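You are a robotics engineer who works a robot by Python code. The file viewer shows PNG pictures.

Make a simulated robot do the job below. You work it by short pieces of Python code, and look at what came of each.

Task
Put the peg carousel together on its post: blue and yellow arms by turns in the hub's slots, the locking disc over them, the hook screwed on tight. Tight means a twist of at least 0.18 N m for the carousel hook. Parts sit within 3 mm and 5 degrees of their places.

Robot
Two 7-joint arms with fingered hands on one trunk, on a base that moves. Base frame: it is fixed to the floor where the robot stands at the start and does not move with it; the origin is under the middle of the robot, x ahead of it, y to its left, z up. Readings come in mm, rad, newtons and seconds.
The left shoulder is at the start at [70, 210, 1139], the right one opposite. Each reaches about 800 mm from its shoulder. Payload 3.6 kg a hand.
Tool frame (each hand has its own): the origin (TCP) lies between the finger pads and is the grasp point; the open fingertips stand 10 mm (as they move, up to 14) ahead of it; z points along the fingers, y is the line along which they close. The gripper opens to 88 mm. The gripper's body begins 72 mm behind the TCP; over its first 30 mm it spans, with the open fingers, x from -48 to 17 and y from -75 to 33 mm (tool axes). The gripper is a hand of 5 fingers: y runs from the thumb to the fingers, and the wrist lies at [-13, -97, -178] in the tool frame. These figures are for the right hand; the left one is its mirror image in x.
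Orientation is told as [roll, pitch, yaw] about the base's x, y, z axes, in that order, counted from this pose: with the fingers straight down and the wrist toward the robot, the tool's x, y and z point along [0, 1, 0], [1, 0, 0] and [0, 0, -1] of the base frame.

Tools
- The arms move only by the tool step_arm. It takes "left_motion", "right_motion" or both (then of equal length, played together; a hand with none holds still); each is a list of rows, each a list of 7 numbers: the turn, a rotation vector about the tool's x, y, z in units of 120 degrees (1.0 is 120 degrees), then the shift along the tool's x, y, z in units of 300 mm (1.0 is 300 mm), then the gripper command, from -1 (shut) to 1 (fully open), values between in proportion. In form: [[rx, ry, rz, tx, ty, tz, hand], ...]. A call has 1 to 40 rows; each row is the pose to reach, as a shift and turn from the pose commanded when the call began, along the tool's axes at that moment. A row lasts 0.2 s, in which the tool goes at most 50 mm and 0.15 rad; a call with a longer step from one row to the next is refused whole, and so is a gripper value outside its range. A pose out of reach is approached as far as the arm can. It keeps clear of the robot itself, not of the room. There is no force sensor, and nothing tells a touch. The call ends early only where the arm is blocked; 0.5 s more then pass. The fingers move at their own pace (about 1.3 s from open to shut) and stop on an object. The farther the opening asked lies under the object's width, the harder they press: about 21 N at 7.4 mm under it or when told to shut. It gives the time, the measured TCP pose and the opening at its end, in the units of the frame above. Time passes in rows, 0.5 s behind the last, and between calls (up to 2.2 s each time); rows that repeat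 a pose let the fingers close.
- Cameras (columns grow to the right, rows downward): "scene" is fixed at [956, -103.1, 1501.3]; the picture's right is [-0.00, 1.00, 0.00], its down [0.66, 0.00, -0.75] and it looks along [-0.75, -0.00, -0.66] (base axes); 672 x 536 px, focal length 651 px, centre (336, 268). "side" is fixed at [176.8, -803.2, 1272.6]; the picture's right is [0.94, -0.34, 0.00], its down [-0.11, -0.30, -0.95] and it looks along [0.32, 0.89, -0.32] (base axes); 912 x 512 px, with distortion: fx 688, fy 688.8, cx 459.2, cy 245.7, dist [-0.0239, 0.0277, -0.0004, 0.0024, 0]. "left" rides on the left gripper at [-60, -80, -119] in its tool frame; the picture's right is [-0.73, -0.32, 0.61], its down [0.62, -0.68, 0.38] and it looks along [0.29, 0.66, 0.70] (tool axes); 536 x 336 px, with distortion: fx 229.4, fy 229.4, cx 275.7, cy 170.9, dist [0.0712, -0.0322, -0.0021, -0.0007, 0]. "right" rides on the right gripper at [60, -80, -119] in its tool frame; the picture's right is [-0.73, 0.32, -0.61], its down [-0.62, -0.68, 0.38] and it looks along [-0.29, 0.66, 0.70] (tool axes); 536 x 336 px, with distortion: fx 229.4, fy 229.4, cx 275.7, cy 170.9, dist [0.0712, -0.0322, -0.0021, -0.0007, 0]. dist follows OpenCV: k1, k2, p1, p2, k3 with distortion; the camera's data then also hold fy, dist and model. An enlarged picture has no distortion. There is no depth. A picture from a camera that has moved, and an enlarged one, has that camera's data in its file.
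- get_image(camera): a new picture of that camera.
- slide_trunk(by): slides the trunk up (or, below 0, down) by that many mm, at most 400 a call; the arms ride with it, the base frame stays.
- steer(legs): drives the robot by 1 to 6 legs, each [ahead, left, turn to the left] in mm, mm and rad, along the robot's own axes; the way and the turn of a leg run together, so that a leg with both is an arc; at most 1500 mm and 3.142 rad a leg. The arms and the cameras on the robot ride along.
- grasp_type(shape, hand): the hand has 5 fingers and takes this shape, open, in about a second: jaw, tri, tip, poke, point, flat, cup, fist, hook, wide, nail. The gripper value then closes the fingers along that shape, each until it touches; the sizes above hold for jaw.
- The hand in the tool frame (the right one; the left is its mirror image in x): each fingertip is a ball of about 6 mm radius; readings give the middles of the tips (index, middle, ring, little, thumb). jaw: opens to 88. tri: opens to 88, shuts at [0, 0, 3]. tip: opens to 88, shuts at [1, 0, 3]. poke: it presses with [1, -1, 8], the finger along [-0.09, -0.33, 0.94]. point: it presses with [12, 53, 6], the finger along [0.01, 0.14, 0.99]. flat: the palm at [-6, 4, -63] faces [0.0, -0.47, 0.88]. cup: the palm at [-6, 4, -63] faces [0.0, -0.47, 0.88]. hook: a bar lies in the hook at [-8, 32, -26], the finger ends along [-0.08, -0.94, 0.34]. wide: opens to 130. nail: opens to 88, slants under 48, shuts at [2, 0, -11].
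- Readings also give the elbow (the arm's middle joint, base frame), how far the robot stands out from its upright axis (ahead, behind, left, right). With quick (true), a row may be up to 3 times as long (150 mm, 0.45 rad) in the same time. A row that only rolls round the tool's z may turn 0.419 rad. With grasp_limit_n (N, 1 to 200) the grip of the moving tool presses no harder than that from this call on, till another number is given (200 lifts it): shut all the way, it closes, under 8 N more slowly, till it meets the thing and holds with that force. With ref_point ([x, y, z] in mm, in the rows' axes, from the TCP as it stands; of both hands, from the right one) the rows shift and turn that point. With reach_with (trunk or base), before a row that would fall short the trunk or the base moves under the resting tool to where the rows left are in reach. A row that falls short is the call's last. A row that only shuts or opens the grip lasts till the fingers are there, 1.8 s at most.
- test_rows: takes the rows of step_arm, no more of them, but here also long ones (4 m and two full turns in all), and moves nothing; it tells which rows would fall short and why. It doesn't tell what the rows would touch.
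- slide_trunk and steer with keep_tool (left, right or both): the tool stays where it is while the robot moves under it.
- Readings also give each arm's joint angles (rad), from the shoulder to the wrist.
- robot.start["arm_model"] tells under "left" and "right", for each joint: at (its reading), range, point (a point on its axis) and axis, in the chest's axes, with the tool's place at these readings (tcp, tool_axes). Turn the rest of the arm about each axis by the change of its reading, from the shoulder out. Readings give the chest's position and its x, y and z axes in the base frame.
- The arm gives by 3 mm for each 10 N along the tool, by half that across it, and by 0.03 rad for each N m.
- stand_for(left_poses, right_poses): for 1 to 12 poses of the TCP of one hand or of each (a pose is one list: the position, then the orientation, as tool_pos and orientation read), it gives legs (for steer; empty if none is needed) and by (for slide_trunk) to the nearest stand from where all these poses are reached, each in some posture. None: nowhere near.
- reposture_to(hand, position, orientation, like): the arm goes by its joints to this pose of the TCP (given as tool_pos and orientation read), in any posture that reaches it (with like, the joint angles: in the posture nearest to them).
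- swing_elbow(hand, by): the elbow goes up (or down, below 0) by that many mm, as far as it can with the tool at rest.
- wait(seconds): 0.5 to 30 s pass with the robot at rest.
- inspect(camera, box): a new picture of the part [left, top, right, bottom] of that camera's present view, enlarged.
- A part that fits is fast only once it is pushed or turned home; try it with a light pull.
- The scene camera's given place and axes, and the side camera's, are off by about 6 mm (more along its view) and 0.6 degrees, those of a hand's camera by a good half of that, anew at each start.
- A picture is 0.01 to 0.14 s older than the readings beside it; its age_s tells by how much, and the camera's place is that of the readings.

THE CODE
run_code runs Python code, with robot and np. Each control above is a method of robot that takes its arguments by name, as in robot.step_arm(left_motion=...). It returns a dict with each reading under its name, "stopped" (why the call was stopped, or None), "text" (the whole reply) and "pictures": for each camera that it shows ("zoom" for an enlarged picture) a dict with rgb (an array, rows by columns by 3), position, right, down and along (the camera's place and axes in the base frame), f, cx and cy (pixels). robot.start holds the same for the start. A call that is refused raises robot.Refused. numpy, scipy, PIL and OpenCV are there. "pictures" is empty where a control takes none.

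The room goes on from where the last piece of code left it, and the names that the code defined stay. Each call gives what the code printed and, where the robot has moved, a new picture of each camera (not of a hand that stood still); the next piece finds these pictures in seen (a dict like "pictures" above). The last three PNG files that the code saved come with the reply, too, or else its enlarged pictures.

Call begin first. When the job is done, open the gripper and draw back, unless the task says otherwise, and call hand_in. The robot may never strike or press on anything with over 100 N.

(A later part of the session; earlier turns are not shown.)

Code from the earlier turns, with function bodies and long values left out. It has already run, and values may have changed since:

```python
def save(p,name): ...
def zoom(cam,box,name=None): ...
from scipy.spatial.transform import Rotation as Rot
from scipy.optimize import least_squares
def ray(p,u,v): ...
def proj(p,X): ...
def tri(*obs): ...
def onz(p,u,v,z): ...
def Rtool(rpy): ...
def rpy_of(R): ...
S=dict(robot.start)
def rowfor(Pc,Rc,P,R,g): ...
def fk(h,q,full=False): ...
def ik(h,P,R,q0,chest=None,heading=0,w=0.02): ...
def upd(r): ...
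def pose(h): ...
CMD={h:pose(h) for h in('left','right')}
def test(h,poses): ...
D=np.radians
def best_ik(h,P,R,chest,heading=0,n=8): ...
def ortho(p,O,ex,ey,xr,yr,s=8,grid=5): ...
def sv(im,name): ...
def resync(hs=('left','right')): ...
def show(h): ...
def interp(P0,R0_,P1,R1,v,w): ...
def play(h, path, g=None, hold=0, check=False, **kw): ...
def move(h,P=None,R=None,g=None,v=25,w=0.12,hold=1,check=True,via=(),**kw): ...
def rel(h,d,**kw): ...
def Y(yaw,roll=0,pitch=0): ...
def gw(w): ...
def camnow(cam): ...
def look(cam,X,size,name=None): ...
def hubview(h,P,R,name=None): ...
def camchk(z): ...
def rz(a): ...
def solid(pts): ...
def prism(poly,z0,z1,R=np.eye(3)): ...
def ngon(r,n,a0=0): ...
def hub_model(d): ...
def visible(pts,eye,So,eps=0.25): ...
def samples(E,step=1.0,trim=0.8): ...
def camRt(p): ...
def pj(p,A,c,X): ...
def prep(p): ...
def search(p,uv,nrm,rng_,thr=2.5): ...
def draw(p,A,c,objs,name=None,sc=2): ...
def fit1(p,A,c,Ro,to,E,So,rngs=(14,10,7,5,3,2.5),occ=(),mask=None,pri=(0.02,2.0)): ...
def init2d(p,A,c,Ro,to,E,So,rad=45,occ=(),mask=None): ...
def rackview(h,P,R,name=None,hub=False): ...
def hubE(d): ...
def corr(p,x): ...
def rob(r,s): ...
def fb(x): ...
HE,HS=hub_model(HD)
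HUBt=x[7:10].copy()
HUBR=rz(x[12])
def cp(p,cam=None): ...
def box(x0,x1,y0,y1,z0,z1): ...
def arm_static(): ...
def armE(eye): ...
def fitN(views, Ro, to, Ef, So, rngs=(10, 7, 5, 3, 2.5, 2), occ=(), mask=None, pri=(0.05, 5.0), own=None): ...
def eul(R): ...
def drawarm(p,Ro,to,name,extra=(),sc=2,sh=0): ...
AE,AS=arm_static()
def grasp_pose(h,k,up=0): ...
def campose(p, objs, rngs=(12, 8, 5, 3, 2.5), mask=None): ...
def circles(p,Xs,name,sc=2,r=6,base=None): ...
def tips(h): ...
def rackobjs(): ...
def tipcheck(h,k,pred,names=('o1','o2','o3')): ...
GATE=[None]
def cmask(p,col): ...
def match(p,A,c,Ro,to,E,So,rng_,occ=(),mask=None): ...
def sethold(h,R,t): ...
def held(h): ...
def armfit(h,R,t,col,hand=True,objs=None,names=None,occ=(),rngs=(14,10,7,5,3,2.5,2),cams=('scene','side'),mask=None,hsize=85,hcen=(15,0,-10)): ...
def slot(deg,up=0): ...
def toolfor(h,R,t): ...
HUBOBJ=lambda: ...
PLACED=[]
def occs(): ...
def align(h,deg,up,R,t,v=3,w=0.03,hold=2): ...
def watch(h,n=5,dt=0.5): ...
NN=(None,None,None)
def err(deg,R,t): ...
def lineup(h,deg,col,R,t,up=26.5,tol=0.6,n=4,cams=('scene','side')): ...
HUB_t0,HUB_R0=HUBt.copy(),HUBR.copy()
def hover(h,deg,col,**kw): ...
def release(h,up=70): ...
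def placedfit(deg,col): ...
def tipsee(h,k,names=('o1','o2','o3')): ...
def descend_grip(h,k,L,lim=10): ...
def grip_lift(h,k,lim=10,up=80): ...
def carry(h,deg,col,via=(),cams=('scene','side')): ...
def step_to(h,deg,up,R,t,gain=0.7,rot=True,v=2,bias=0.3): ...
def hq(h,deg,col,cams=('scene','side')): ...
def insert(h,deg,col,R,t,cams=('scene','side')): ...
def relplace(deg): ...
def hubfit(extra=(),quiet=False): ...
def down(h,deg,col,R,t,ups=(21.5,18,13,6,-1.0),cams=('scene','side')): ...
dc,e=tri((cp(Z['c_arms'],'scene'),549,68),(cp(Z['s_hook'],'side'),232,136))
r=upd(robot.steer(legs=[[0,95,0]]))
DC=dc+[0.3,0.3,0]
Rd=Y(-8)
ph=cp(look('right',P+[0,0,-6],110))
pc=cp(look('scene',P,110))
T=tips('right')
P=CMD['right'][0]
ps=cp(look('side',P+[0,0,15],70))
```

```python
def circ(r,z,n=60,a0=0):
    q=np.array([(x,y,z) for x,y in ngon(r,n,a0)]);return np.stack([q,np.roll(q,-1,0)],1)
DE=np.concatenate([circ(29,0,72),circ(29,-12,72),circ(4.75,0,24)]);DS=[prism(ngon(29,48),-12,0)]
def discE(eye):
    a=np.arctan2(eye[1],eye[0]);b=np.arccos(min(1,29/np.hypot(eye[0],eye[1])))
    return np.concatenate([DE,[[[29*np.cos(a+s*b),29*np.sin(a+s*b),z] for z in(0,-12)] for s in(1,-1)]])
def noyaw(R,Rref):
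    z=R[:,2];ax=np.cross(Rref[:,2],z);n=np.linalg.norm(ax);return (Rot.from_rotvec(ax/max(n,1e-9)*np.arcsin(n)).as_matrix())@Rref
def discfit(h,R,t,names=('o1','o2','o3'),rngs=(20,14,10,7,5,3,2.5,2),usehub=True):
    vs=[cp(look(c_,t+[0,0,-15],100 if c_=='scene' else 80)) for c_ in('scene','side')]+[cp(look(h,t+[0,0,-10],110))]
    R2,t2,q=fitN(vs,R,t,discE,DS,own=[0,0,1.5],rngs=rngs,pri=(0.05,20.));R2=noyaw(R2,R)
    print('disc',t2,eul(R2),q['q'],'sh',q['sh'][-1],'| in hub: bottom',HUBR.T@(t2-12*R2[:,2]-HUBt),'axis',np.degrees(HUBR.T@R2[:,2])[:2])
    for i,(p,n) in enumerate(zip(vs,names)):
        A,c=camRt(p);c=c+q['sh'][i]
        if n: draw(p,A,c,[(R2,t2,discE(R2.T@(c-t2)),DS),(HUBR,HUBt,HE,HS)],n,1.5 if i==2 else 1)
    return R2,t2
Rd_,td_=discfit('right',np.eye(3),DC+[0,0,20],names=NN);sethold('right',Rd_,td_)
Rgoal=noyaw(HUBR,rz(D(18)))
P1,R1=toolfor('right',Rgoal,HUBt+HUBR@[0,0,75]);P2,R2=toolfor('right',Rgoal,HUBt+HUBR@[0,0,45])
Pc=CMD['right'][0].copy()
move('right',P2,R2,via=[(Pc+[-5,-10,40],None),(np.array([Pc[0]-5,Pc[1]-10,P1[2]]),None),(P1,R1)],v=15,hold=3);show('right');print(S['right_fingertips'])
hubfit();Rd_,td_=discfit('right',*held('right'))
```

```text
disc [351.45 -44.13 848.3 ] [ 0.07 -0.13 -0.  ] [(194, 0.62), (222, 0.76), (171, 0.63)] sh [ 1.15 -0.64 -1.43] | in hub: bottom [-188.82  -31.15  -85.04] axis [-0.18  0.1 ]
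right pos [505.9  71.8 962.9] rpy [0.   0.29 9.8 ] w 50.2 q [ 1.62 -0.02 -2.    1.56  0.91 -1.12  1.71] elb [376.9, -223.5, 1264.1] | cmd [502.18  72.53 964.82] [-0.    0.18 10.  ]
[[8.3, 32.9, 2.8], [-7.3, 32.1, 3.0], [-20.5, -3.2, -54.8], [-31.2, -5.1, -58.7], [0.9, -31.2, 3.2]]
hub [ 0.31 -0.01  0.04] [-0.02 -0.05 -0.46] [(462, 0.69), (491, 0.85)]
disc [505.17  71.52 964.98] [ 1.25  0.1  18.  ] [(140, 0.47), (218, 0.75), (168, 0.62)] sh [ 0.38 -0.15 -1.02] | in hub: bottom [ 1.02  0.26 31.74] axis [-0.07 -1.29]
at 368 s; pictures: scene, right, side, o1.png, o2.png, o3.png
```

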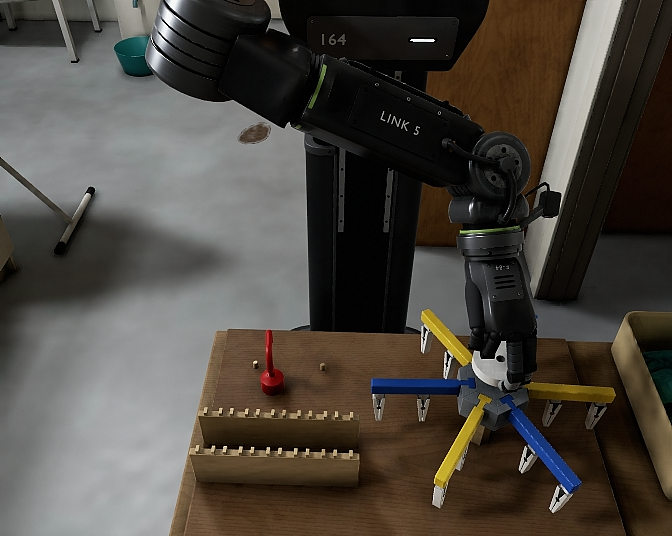

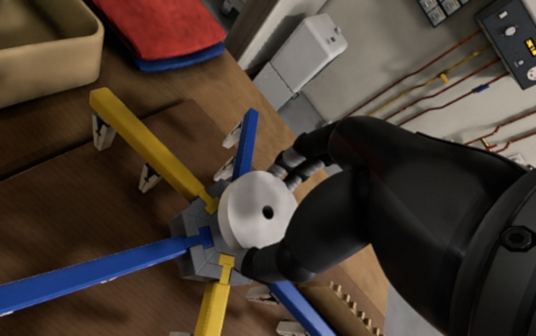

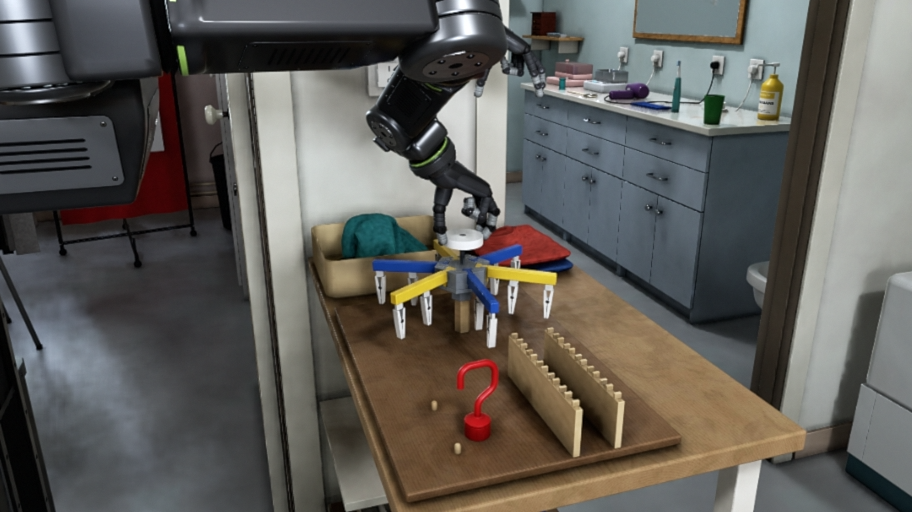

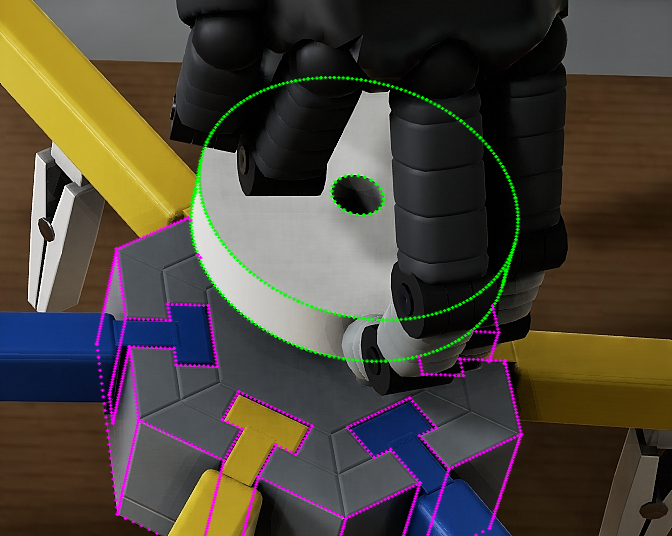

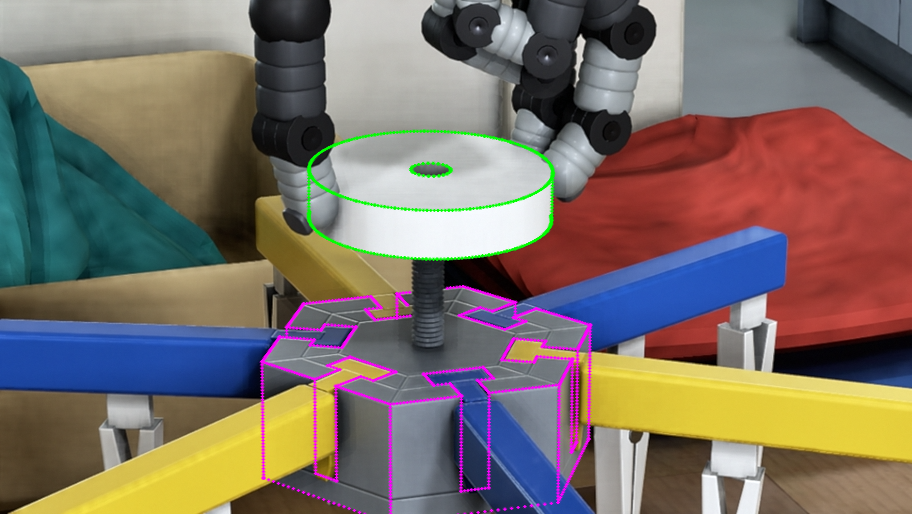

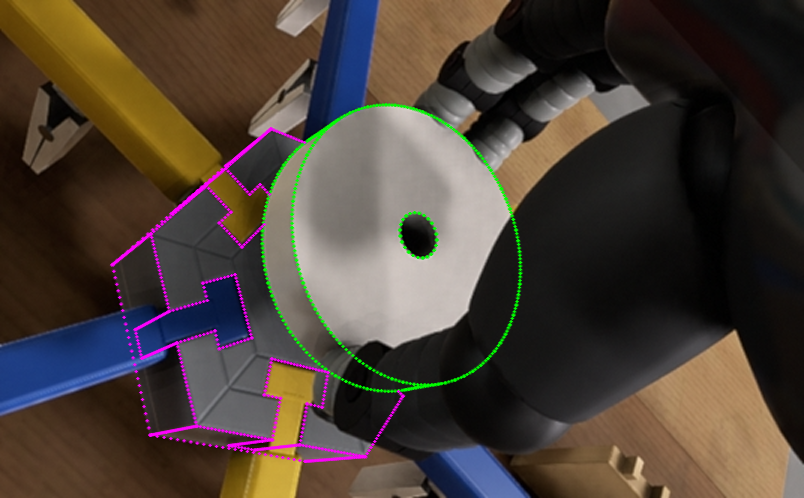

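```python
def cyl_step(h,R,t,off,z,gain=0.7,rot=True,v=2):
    # bring the point t+R@off to height z on the hub's axis
    b=HUBR.T@(t+R@off-HUBt);goal=HUBt+HUBR@np.array([b[0]*(1-gain),b[1]*(1-gain),z])
    ax=np.cross(R[:,2],HUBR[:,2]);R2=Rot.from_rotvec(ax*(0.8 if rot and np.linalg.norm(ax)>0.01 else 0)).as_matrix()@R
    sethold(h,R,t);P,Rt=toolfor(h,R2,goal-R2@off);move(h,P,Rt,v=v,w=0.03,hold=2)
OFFD=np.array([0,0,-12.])
for z in (28,28,23,17,9,0.7):
    cyl_step('right',Rd_,td_,OFFD,z);hubfit(quiet=True);Rd_,td_=discfit('right',*held('right'),rngs=(14,10,7,5,3,2.5,2))
    b=HUBR.T@(td_+Rd_@OFFD-HUBt)
    if abs(b[2]-z)>2 or np.hypot(*b[:2])>1.6 or Rd_[:,2]@HUBR[:,2]<np.cos(D(3.5)): print('pause');break
sethold('right',Rd_,td_);show('right')
```

```text
disc [503.99  71.13 962.18] [ 0.33 -0.07 18.  ] [(147, 0.49), (220, 0.76), (160, 0.59)] sh [ 0.68 -0.63  0.35] | in hub: bottom [-0.2   0.27 28.94] axis [-0.09 -0.37]
disc [504.06  70.72 961.3 ] [ 0.47 -0.17 18.  ] [(144, 0.48), (217, 0.76), (164, 0.59)] sh [ 1.02 -0.1  -0.89] | in hub: bottom [-0.32 -0.1  28.05] axis [-0.22 -0.48]
disc [503.51  70.91 955.94] [ 0.49 -0.21 18.  ] [(137, 0.47), (212, 0.77), (163, 0.6)] sh [ 0.31 -0.82 -0.6 ] | in hub: bottom [-0.7   0.33 22.7 ] axis [-0.27 -0.49]
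disc [503.12  70.98 950.7 ] [ 0.48 -0.22 18.  ] [(140, 0.47), (216, 0.78), (163, 0.6)] sh [ 0.84  0.59 -2.16] | in hub: bottom [-0.96  0.56 17.46] axis [-0.27 -0.49]
disc [504.14  71.77 942.57] [-0.31 -0.15 18.  ] [(143, 0.48), (215, 0.76), (165, 0.61)] sh [ 0.92 -0.11 -1.08] | in hub: bottom [0.44 0.5  9.31] axis [-0.06  0.29]
disc [504.78  70.84 933.94] [-0.52 -0.07 18.  ] [(135, 0.45), (209, 0.73), (167, 0.61)] sh [ 1.21  0.98 -1.13] | in hub: bottom [ 0.44 -0.68  0.71] axis [0.12 0.44]
right pos [506.   72.1 933. ] rpy [-0.8   0.    9.85] w 50.0 q [ 1.48 -0.01 -1.94  1.52  0.79 -1.18  1.66] elb [377.0, -227.5, 1219.8] | cmd [503.16  71.82 932.29] [-1.01 -0.08 10.  ]
at 397 s; pictures: scene, right, side, o1.png, o2.png, o3.png
```

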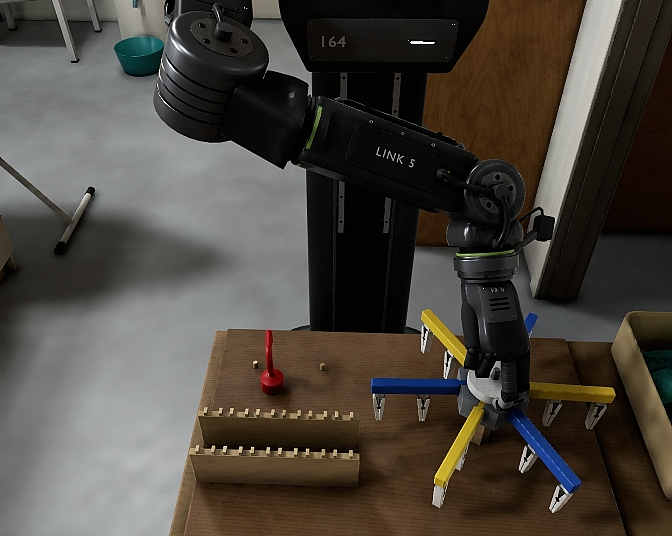

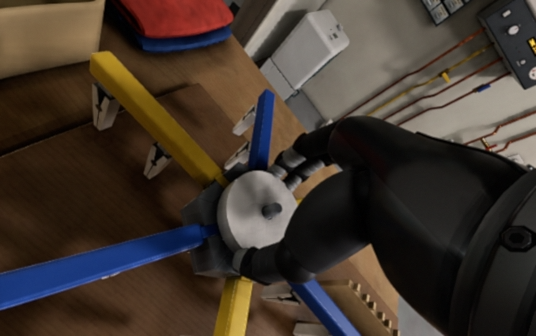

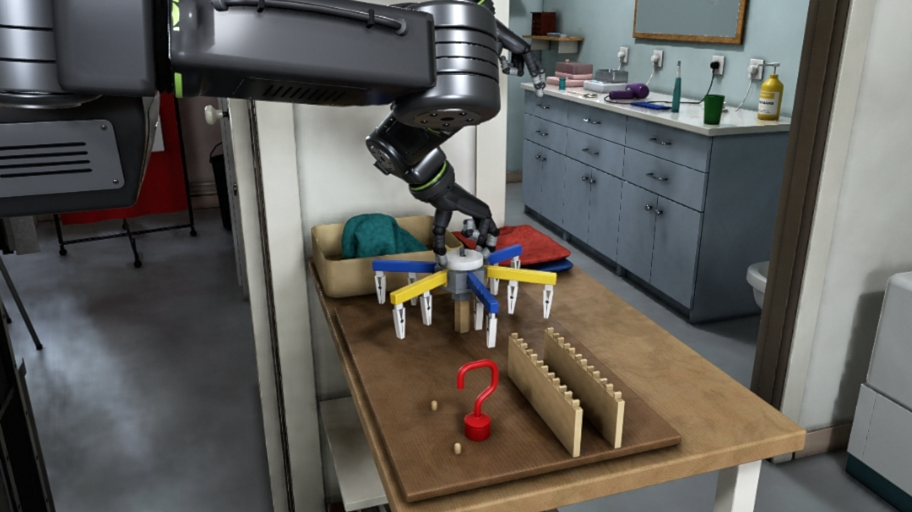

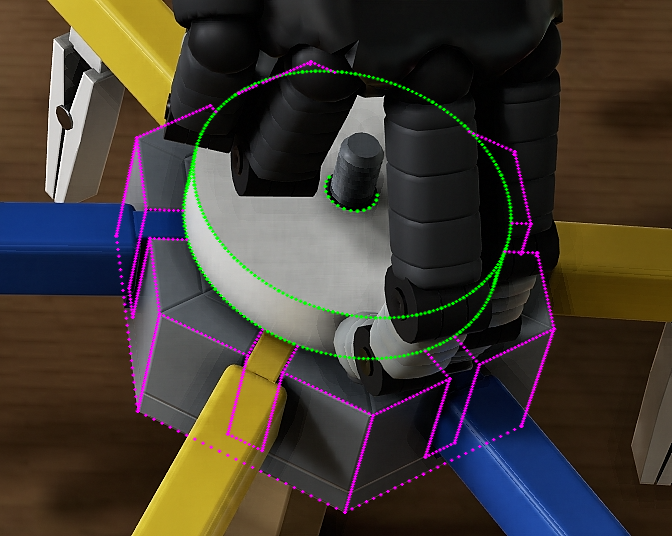

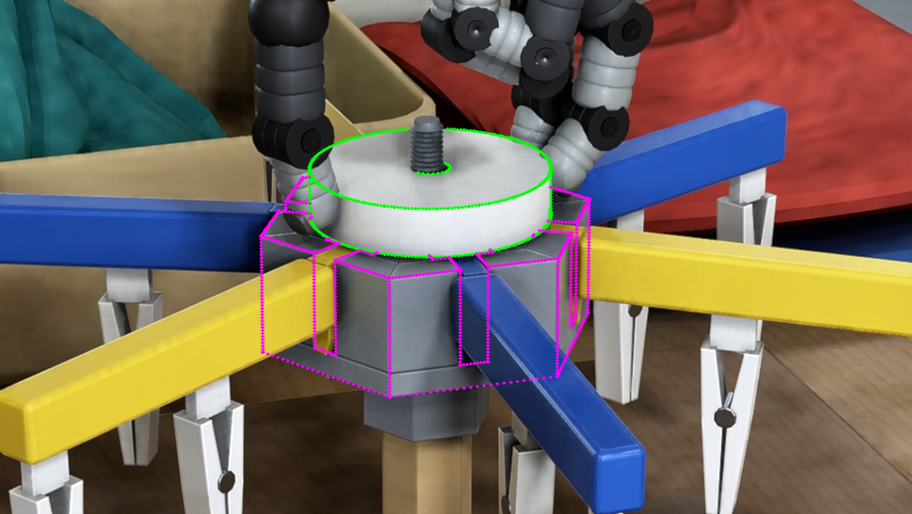

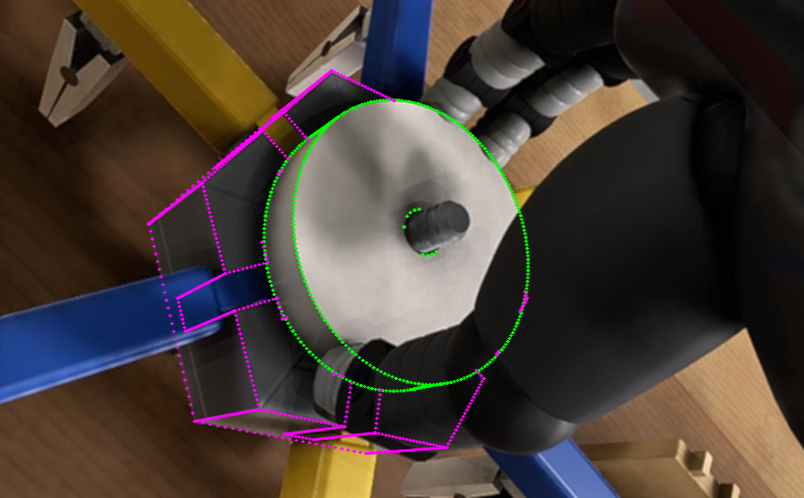

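```python
move('right',None,None,g=gw(76),hold=4,check=False);rel('right',[0,0,70],v=8)
move('right',[600,-330,1120],Y(15),via=[([520,-40,1050],Y(10))]);show('right');print(S['stands out'])
DISC=[(HUBR,HUBt+HUBR@[0,0,12.2])]
def _hubfit(extra=(),quiet=False):
    global HUBR,HUBt
    vs=[cp(look(c_,HUBt+[0,0,-8],90)) for c_ in('scene','side')]
    R,t,q=fitN(vs,HUBR,HUBt,lambda e:HE,HS,rngs=(8,5,3,2.5,2),occ=[(a,b,AS) for a,b in PLACED]+[(HUBR,HUBt+HUBR@[0,0,12.2],DS)]+list(extra),pri=(1.0,60.))
    if not quiet: print('hub',t-HUB_t0,eul(R@HUB_R0.T),q['q'])
    if max(x[1] for x in q['q'])>0.4: HUBR,HUBt=R,t
    return vs
vs=hubfit();R,t,q=fitN(vs,np.eye(3),HUBt+[0,0,12],discE,DS,pri=(.05,20));print('disc in hub',HUBR.T@(t-HUBt),np.degrees(HUBR.T@R[:,2])[:2],q['q'])
KD=dict(w=20.,top=88.6,r=4.0,R=16.)
def rod(a,b,eye,r):
    a=np.array(a,float);b=np.array(b,float);u=(b-a)/np.linalg.norm(b-a);n=np.cross(u,eye-(a+b)/2);n/=np.linalg.norm(n)
    return [np.array([a+s*r*n,b+s*r*n]) for s in(1,-1)]
def hookline():
    w,T=KD['w'],KD['top'];return [((0,0,25),(0,0,36)),((8,0,46.5),(13,0,50.3)),((w,0,63),(w,0,T-11)),((8,0,T),(-8,0,T)),((-w,0,T-11),(-w,0,64))]
def hookE(eye):
    E=[]
    for a,b in hookline(): E+=rod(a,b,eye,KD['r'])
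    R_=KD['R']*0.985;a=np.arctan2(eye[1],eye[0]);b=np.arccos(min(1,R_/np.hypot(eye[0],eye[1])))
    E+=[np.array([[R_*np.cos(a+s*b),R_*np.sin(a+s*b),z] for z in(0.5,18)]) for s in(1,-1)]
    return np.concatenate([np.array(E),circ(KD['R'],0,12,KD.get('a0',0))])
KS=[prism(ngon(15.4,24),0,20)]
HK=(rz(D(0)),np.array([427.9,-186.15,816.5]))
def hookfit(R,t,h=None,names=('o1','o2','o3'),rngs=(20,14,10,7,5,3,2.5,2),pri=(0.05,5.),occ=(),cams=('scene','side'),quiet=False):
    vs=[cp(look(c_,t+R@[0,0,45],120)) for c_ in cams];own=[0]*len(vs)
    if h: vs.append(cp(look(h,t+R@[0,0,50],110)));own.append(1.5)
    GATE[0]='r'
    try: R2,t2,q=fitN(vs,R,t,hookE,KS,own=own,rngs=rngs,pri=pri,occ=occ)
    finally: GATE[0]=None
    if not quiet: print('hook',t2,eul(R2),q['q'],'sh',q['sh'][-1],'| in hub',HUBR.T@(t2-HUBt),'axis',np.degrees(HUBR.T@R2[:,2])[:2])
    for i,(p,n) in enumerate(zip(vs,names)):
        A,c=camRt(p);c=c+q['sh'][i]
        if n: draw(p,A,c,[(R2,t2,hookE(R2.T@(c-t2)),KS)],n,1.5 if p['cam'] in('left','right') else 1.3)
    hookfit.q=q;return R2,t2
HK=hookfit(*HK)
```

```text
right pos [ 602.6 -330.4 1121.1] rpy [ 0.29 -0.29 14.67] w 75.7 q [ 1.86  1.03 -1.83  1.63  1.47 -0.93  0.41] elb [245.6, -506.1, 1303.8] | cmd [ 600. -330. 1120.] [ 0.  0. 15.]
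[716.0, 267.0, 495.0, 529.0]
hub [0.2  0.04 0.11] [ 0.16  0.11 -0.49] [(375, 0.85), (314, 0.74)]
disc in hub [ 0.51 -0.59 12.12] [0.01 0.1 ] [(253, 0.92), (231, 0.84)]
hook [ 426.81 -186.08  817.19] [-0.24  1.79  4.3 ] [(138, 0.4), (120, 0.41)] sh [0. 0. 0.] | in hub [-187.68 -192.4  -103.54] axis [ 1.72 -0.29]
at 411 s; pictures: scene, right, side, o1.png, o2.png
```

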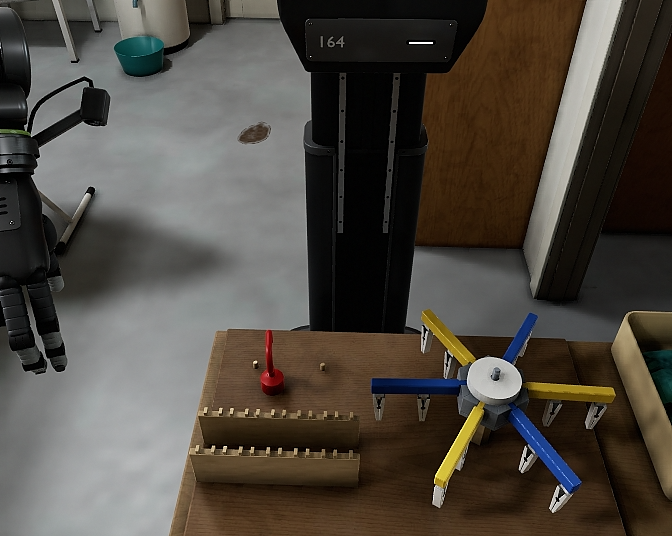

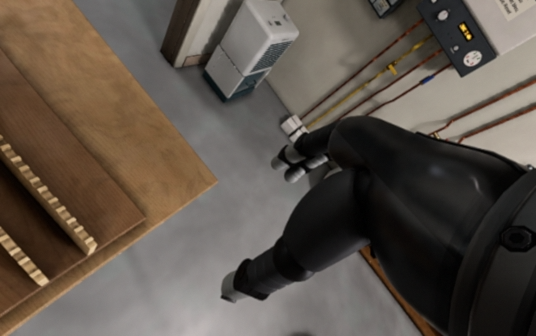

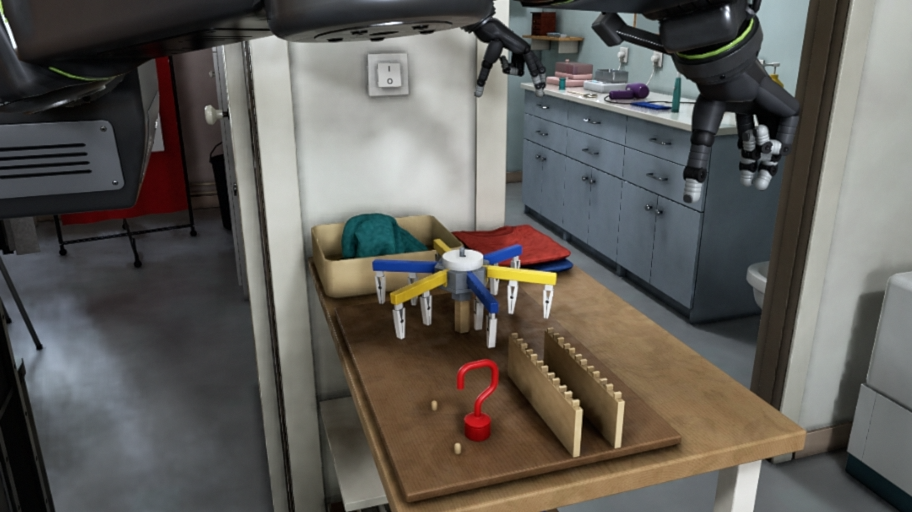

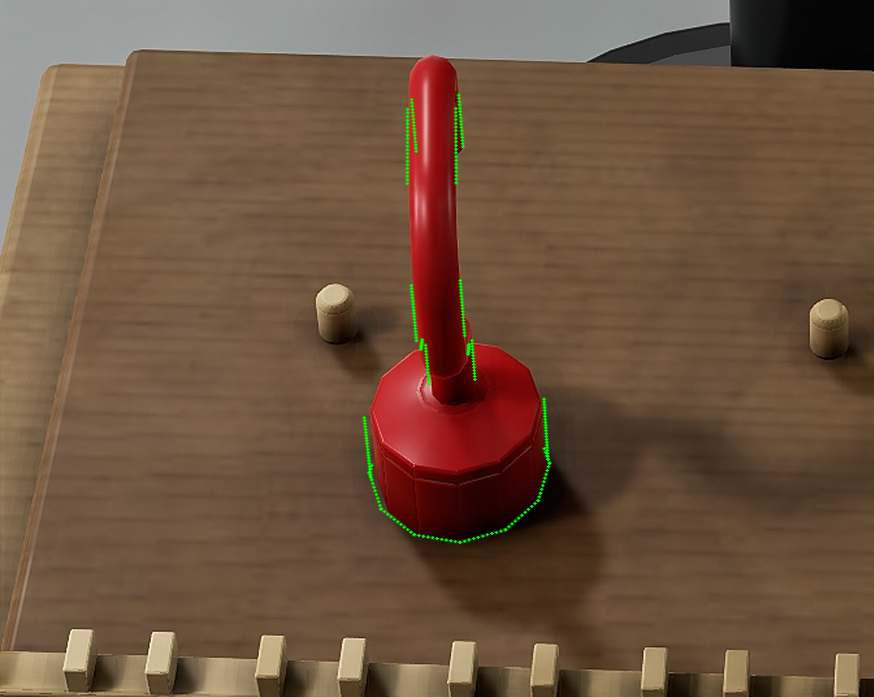

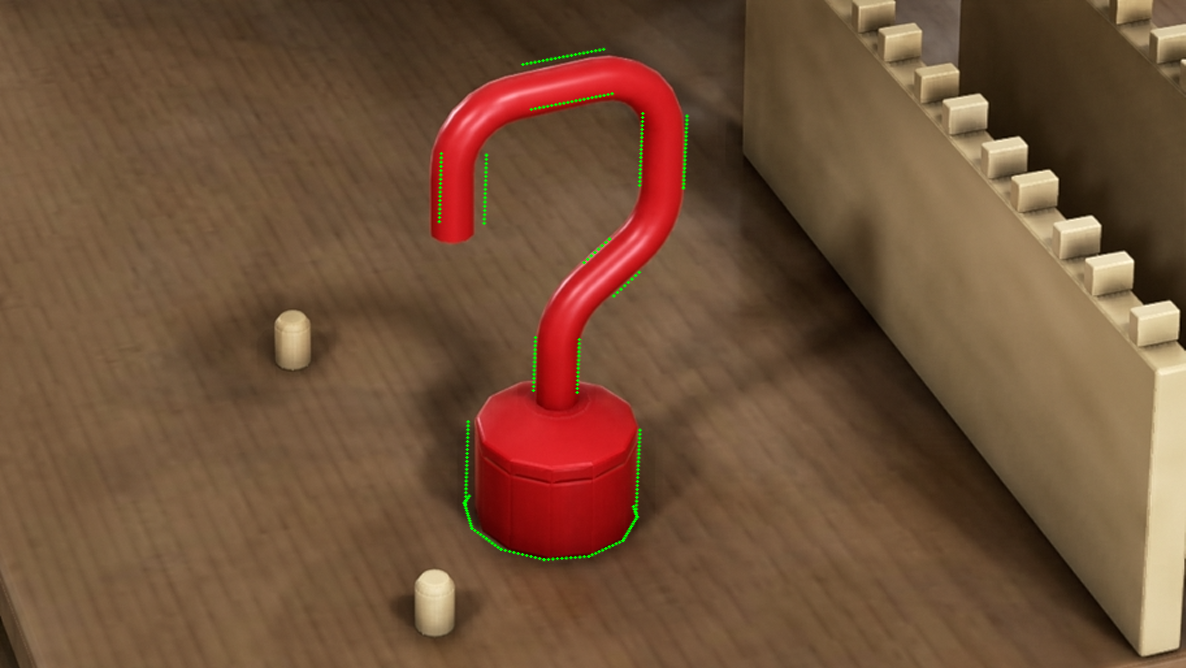

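```python
def hookE_(eye,k):
    w,w2,T,r,R,a0,dz,rr=k;E=[]
    for a,b in [((0,0,25),(0,0,35)),((8,0,dz),(12.5,0,dz+3.4)),((w,0,63),(w,0,76)),((7,0,T),(-7,0,T)),((-w2,0,76),(-w2,0,64))]: E+=rod(a,b,eye,r)
    V=np.array(ngon(R,12,a0));e=eye[:2];dirn=-e/np.linalg.norm(e);nr=np.array([-dirn[1],dirn[0]]);ang=((V-e)@nr)/((V-e)@dirn)
    for i in(ang.argmin(),ang.argmax()): E.append(np.array([[*V[i],0.5],[*V[i],18]]))
    return np.concatenate([np.array(E),circ(R,0,12,a0)])
vs=[cp(look(c_,HK[1]+[0,0,45],120)) for c_ in('scene','side')]
KS=[prism(ngon(14.2,24),0,20)]
best=None
for a0 in(0,D(15)):
    x=np.array([427.9,-186.15,816.5,D(4.5),19,19,87.6,3.6,14.8,a0,46.5,0]);GATE[0]='r'
    for rg in(12,8,5,3,2.5):
        ms=[]
        for p in vs:
            A,c=camRt(p);R=rz(x[3]);ms.append(match(p,A,c,R,x[:3],hookE_(R.T@(c-x[:3]),x[4:]),KS,rg))
        def f(y):
            out=[]
            for p,m in zip(vs,ms):
                A,c=camRt(p);R=rz(y[3]);E=hookE_(R.T@(c-y[:3]),y[4:]);X=E[m['idx'],0]*(1-m['ts'][:,None])+E[m['idx'],1]*m['ts'][:,None]
                out.append(rob(((pj(p,A,c,X@R.T+y[:3])-m['uv'])*m['n']).sum(1),max(.6,rg/4)))
            return np.r_[np.concatenate(out),(y[2]-816.5)*3,y[11]]
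        s=least_squares(f,x,x_scale=[1,1,1,.02,1,1,1,1,1,.05,1,1]);x=s.x
    GATE[0]=None;print(x,np.degrees(x[[3,9]]),s.cost,len(s.fun))
    if best is None or s.cost/len(s.fun)<best[0]: best=(s.cost/len(s.fun),x)
x=best[1];KP=x[4:].copy();hookE=lambda eye:hookE_(eye,KP)
HK=hookfit(rz(x[3]),x[:3],rngs=(5,3,2.5,2))
```

```text
[ 427.94 -185.62  816.32    0.08   21.17   20.96   88.2     3.82   14.97    0.01   47.12    0.  ] [4.45 0.41] 30.38553321279031 341
[ 427.93 -185.61  816.2     0.08   21.18   20.95   88.32    3.82   14.93    0.13   47.22    0.  ] [4.45 7.61] 37.845742301634175 341
hook [ 427.93 -185.67  816.33] [-0.05  0.03  4.45] [(157, 0.74), (175, 0.96)] sh [0. 0. 0.] | in hub [-186.5  -192.56 -104.39] axis [0.03 0.23]
at 416 s; pictures: o1.png, o2.png
```

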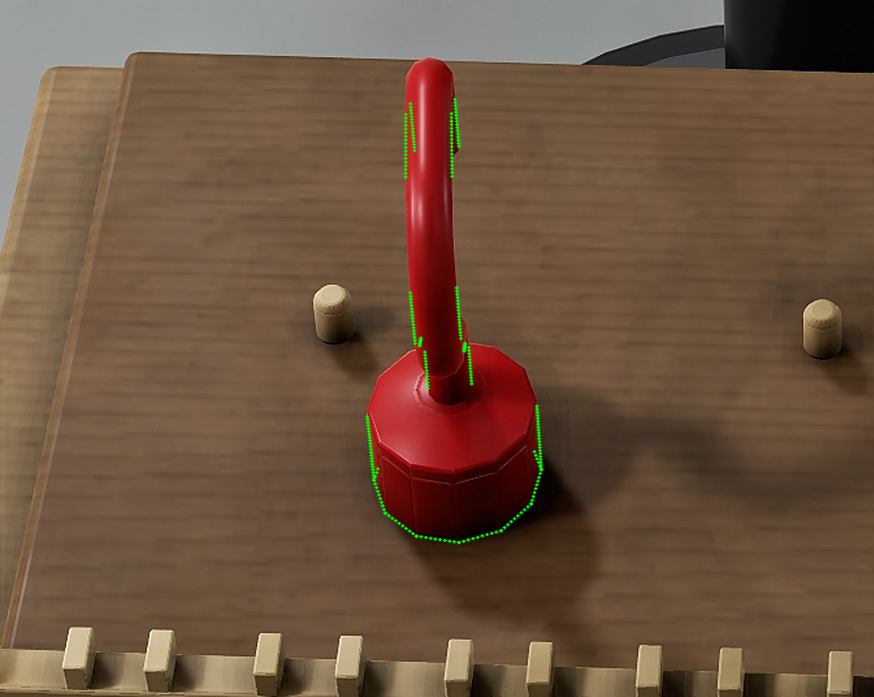

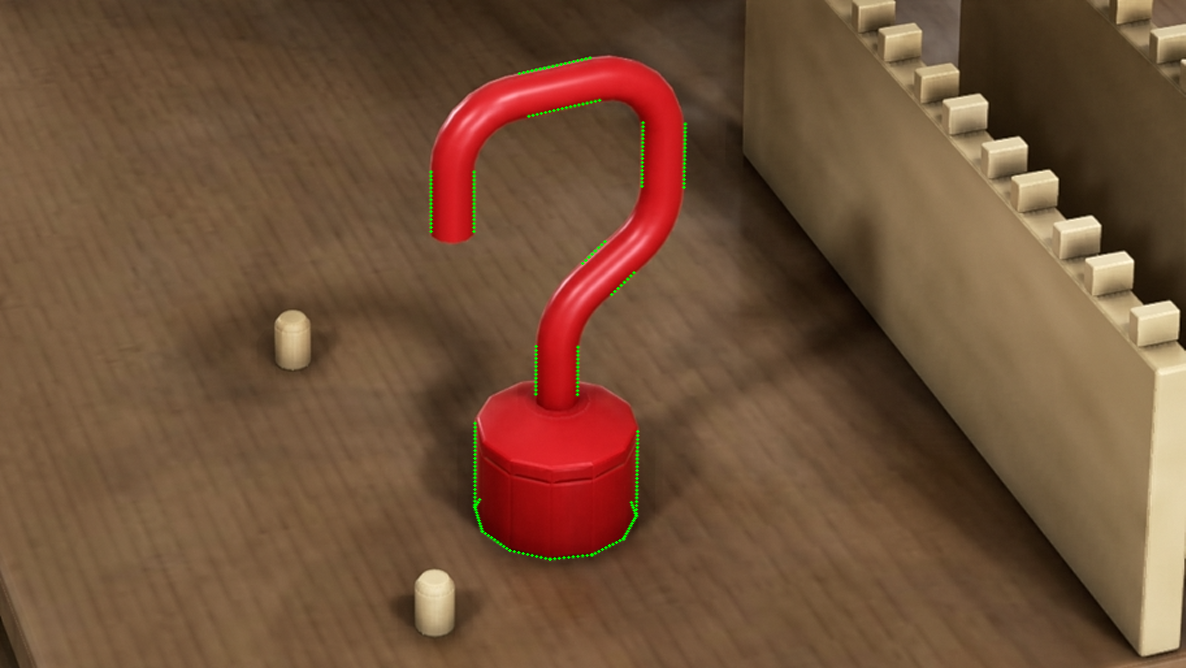

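```python
KP=np.array([21.1,21.0,88.2,3.85,15.0,0,47.1,0])
r=upd(robot.slide_trunk(by=70));upd(robot.wait(seconds=1));resync();print(S['chest position'],S['trunk travel left (down, up)'])
GZ=73.
Pk=HK[1]+[0,0,GZ];Rk=Y(4.45)
Ph=HUBt+[0,0,12+GZ]
print(test('left',[(np.array([520,0,1100]),Y(0)),(Pk+[0,0,150],Rk),(Pk,Rk),(Pk+[0,0,160],Rk),(Ph+[0,0,50],Y(30))]))
print(test('left',[(Ph+[0,0,100],Y(0))]+[(Ph+[0,0,30],Y(a)) for a in range(0,121,10)]))
print(test('left',[(Ph+[0,0,100],Y(0))]+[(Ph,Y(-a)) for a in range(0,171,10)]))
```

```text
[3.9, -45.0, 1327.2] [-863.0, 77.0]
every row is in reach
left fingertips at the last pose, as now bent (base frame): [[551.0, 91.0, 1055.0], [544.0, 103.0, 1054.0], [489.0, 87.0, 1103.0], [483.0, 94.0, 1108.0], [461.0, 47.0, 1055.0]]
left hand would fall short: row 14 (row 14: joint 3, 6 at its end (1 is at the shoulder); short by 3.0 mm and 0.07 rad; no clear posture reaches the last pose from here; it does with the base 100.0 mm ahead and 0.0 to the left; it does with the tool turned by [-0.227, -0.122, 0.0] rad about the base axes; with reach_with the robot looks for a place from which the rows are in reach)
left fingertips at the last pose, as now bent (base frame): [[486.0, 119.0, 1034.0], [474.0, 112.0, 1033.0], [489.0, 56.0, 1083.0], [482.0, 51.0, 1088.0], [529.0, 29.0, 1035.0]]
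left hand would fall short: row 19 (row 19: joint 3, 6 at its end (1 is at the shoulder); short by 2.0 mm and 0.087 rad; no clear posture reaches the last pose from here; it does with the base 100.0 mm ahead and 0.0 to the left; it does with the tool turned by [0.052, -0.262, 0.0] rad about the base axes; with reach_with the robot looks for a place from which the rows are in reach)
left fingertips at the last pose, as now bent (base frame): [[454.0, 70.0, 1004.0], [457.0, 57.0, 1003.0], [514.0, 52.0, 1053.0], [517.0, 44.0, 1058.0], [554.0, 81.0, 1006.0]]
at 421 s; pictures: scene, right, left, side
```

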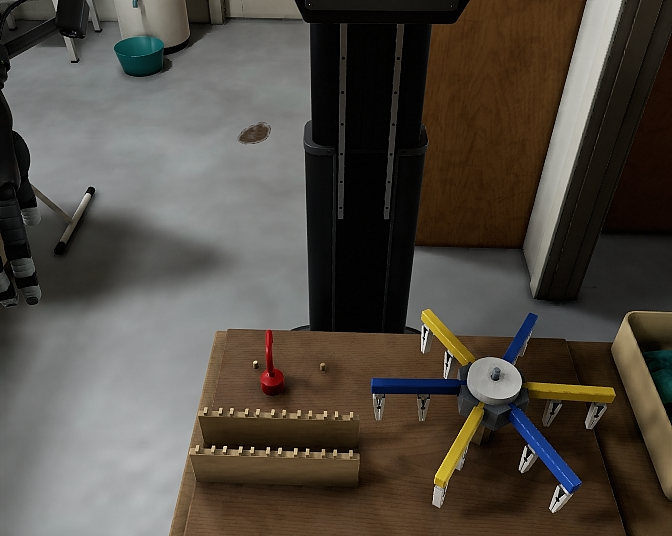

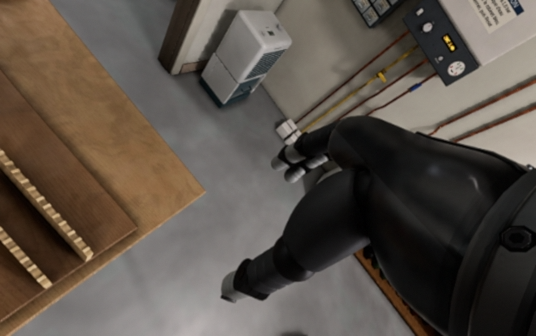

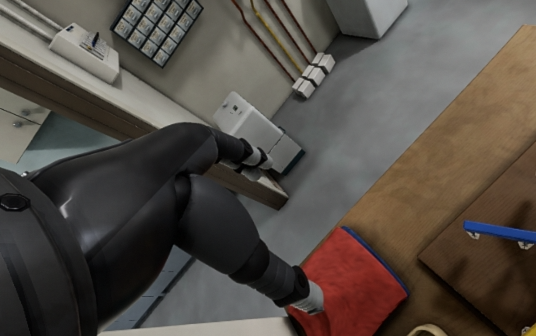

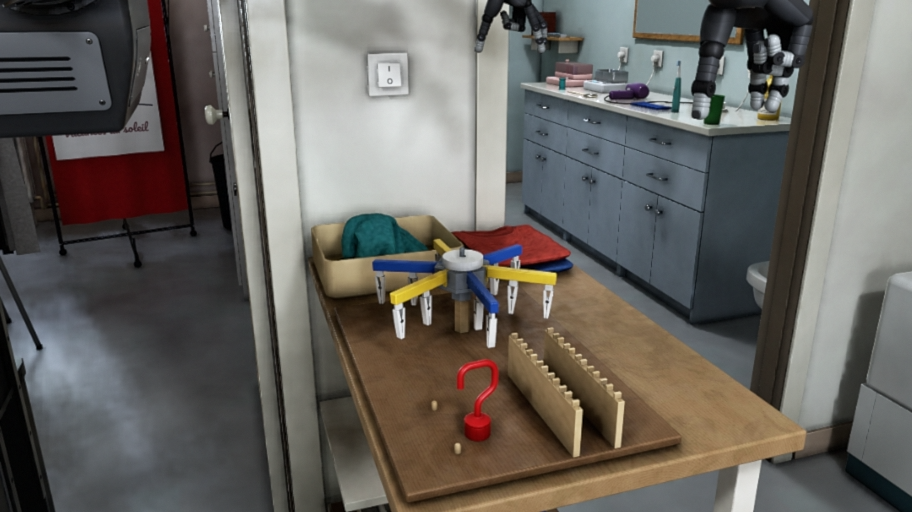

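```python
move('left',Pk+[0,0,35],Rk,via=[([520,0,1100],Y(0)),(Pk+[0,0,150],Rk)],g=gw(64),v=20,hold=2)
move('left',Pk+[0,0,0],Rk,v=5,hold=2);show('left');print(S['left_fingertips'])
P=CMD['left'][0]
ph=cp(look('left',P+[0,0,-6],100));ps=cp(look('side',P,70));pc=cp(look('scene',P,90))
T=tips('left');print([HK[0].T@(X-HK[1]) for X in T])
A,c=camRt(ph);circles(ph,T,'o1',base=draw(ph,A,c,[(HK[0],HK[1],hookE(HK[0].T@(c-HK[1])),KS)]));circles(ps,T,'o2',1);circles(pc,T,'o3',1);
```

```text
left pos [ 426.9 -184.7  890.3] rpy [0.23 0.06 4.07] w 65.1 q [ 1.07 -0.14 -1.91  1.38  0.47 -1.42  1.9 ] elb [330.3, 94.6, 1176.7] | cmd [ 427.93 -185.67  889.33] [0.   0.   4.45]
[[-7.4, 38.2, 4.1], [6.7, 37.7, 3.8], [21.0, -6.0, -46.1], [31.7, -7.6, -52.5], [0.3, -38.6, 2.5]]
[array([37.15, -6.65, 69.82]), array([36.75,  7.45, 70.19]), array([-39.59,   1.55,  71.49])]
at 433 s; pictures: scene, left, side, o1.png, o2.png, o3.png
```

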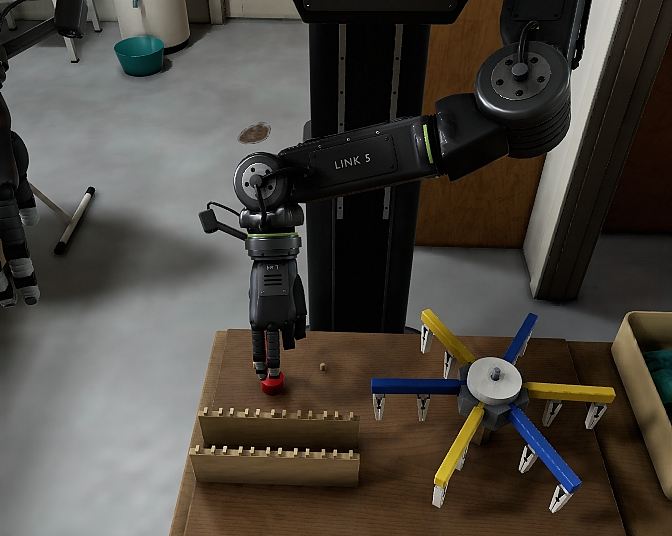

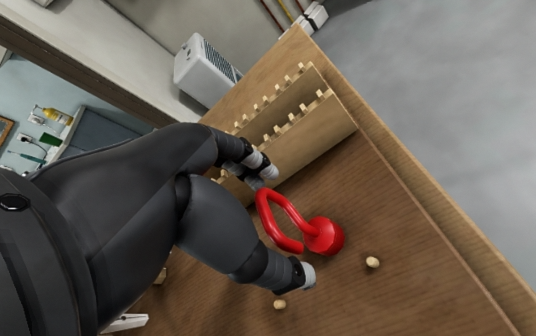

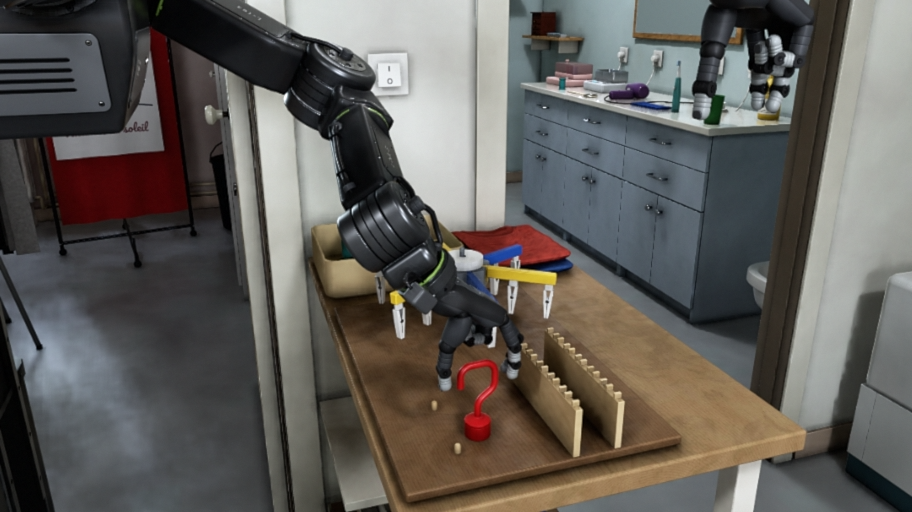

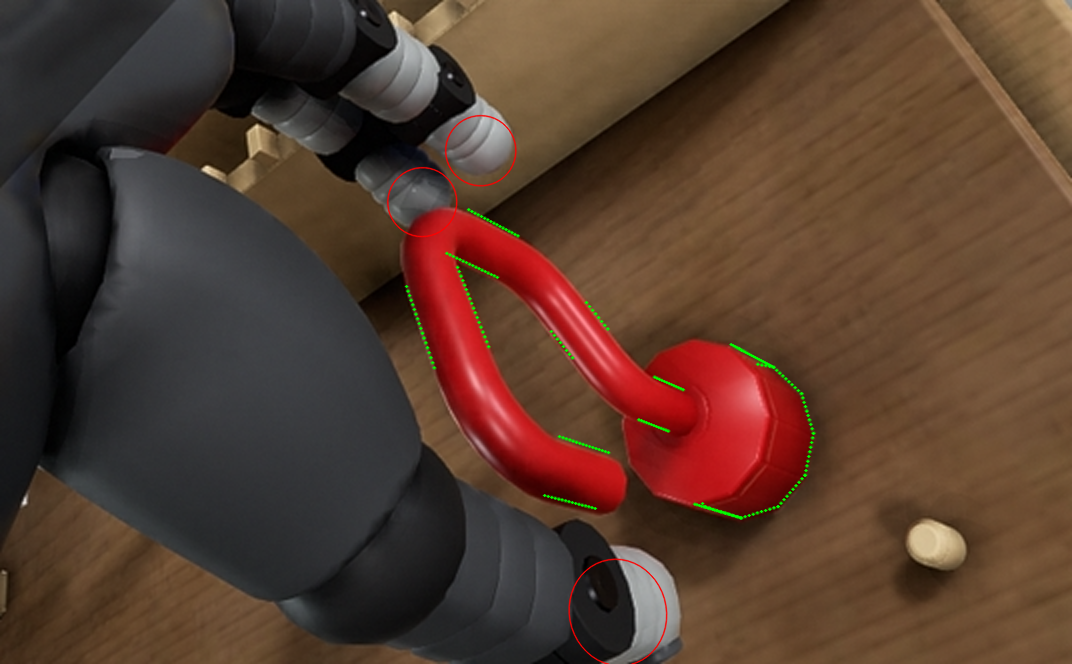

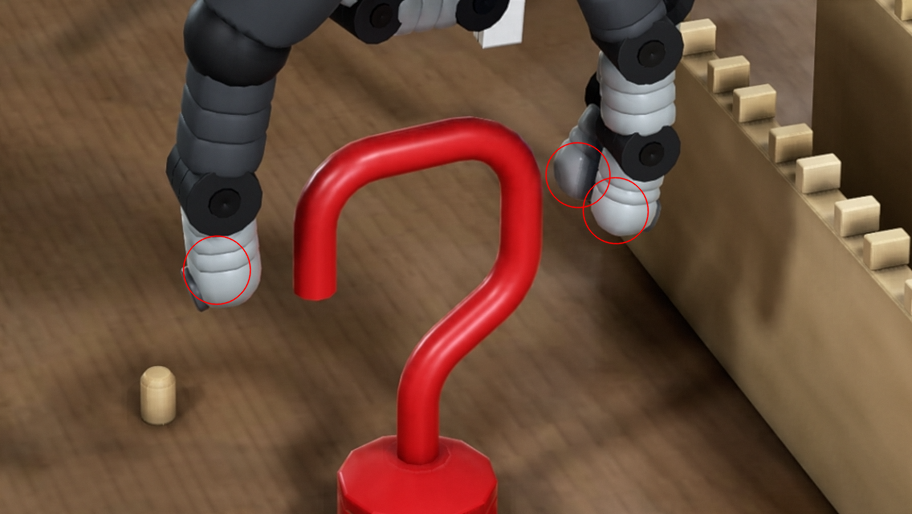

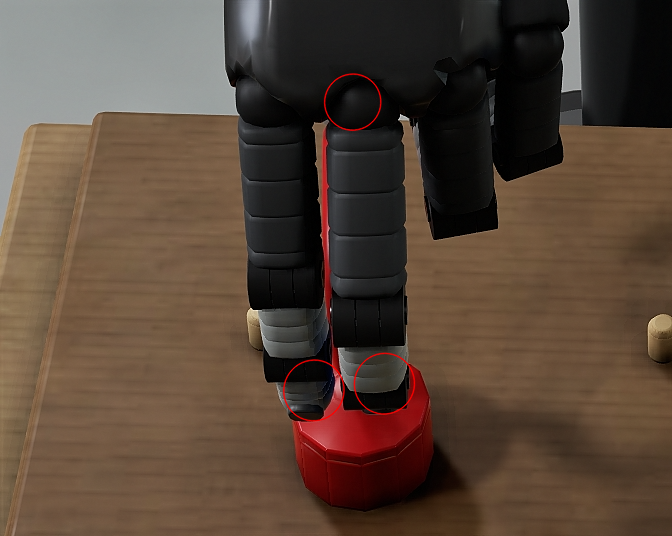

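```python
rel('left',[-1.0,0.4,0],hold=1)
move('left',None,None,g=-1,hold=8,check=False,grasp_limit_n=7);show('left');print(S['left_fingertips']);watch('left',3)
P=CMD['left'][0]
Rh,th_=hookfit(*HK,h='left',names=('o1','o2','o3'),rngs=(12,8,5,3,2.5,2))
```

```text
left pos [ 426.4 -183.3  889.4] rpy [0.23 0.06 4.07] w 27.4 q [ 1.07 -0.13 -1.91  1.38  0.47 -1.42  1.91] elb [328.6, 97.0, 1175.2] | cmd [ 426.93 -185.27  889.33] [0.   0.   4.45]
[[-7.5, 27.5, 4.1], [7.5, 1.4, 1.9], [20.7, -6.2, -51.6], [29.9, -6.1, -56.0], [-0.3, -27.4, 3.0]]
437.0 28.1 [-8.1, 26.7, 3.1] [7.5, 1.4, 1.9] [-0.1, -28.0, 2.1]
437.5 28.1 [-8.1, 26.7, 3.1] [7.5, 1.4, 1.9] [-0.1, -28.0, 2.1]
438.0 28.0 [-8.1, 26.7, 3.1] [7.5, 1.4, 1.9] [-1.2, -28.2, 2.1]
hook [ 429.22 -181.4   817.47] [ 4.68 -1.45  2.84] [(118, 0.52), (149, 0.76), (162, 0.79)] sh [ 0.8  -0.19  0.2 ] | in hub [-183.38 -189.38 -103.27] axis [-3.3  -3.44]
at 438 s; pictures: scene, left, side, o1.png, o2.png, o3.png
```

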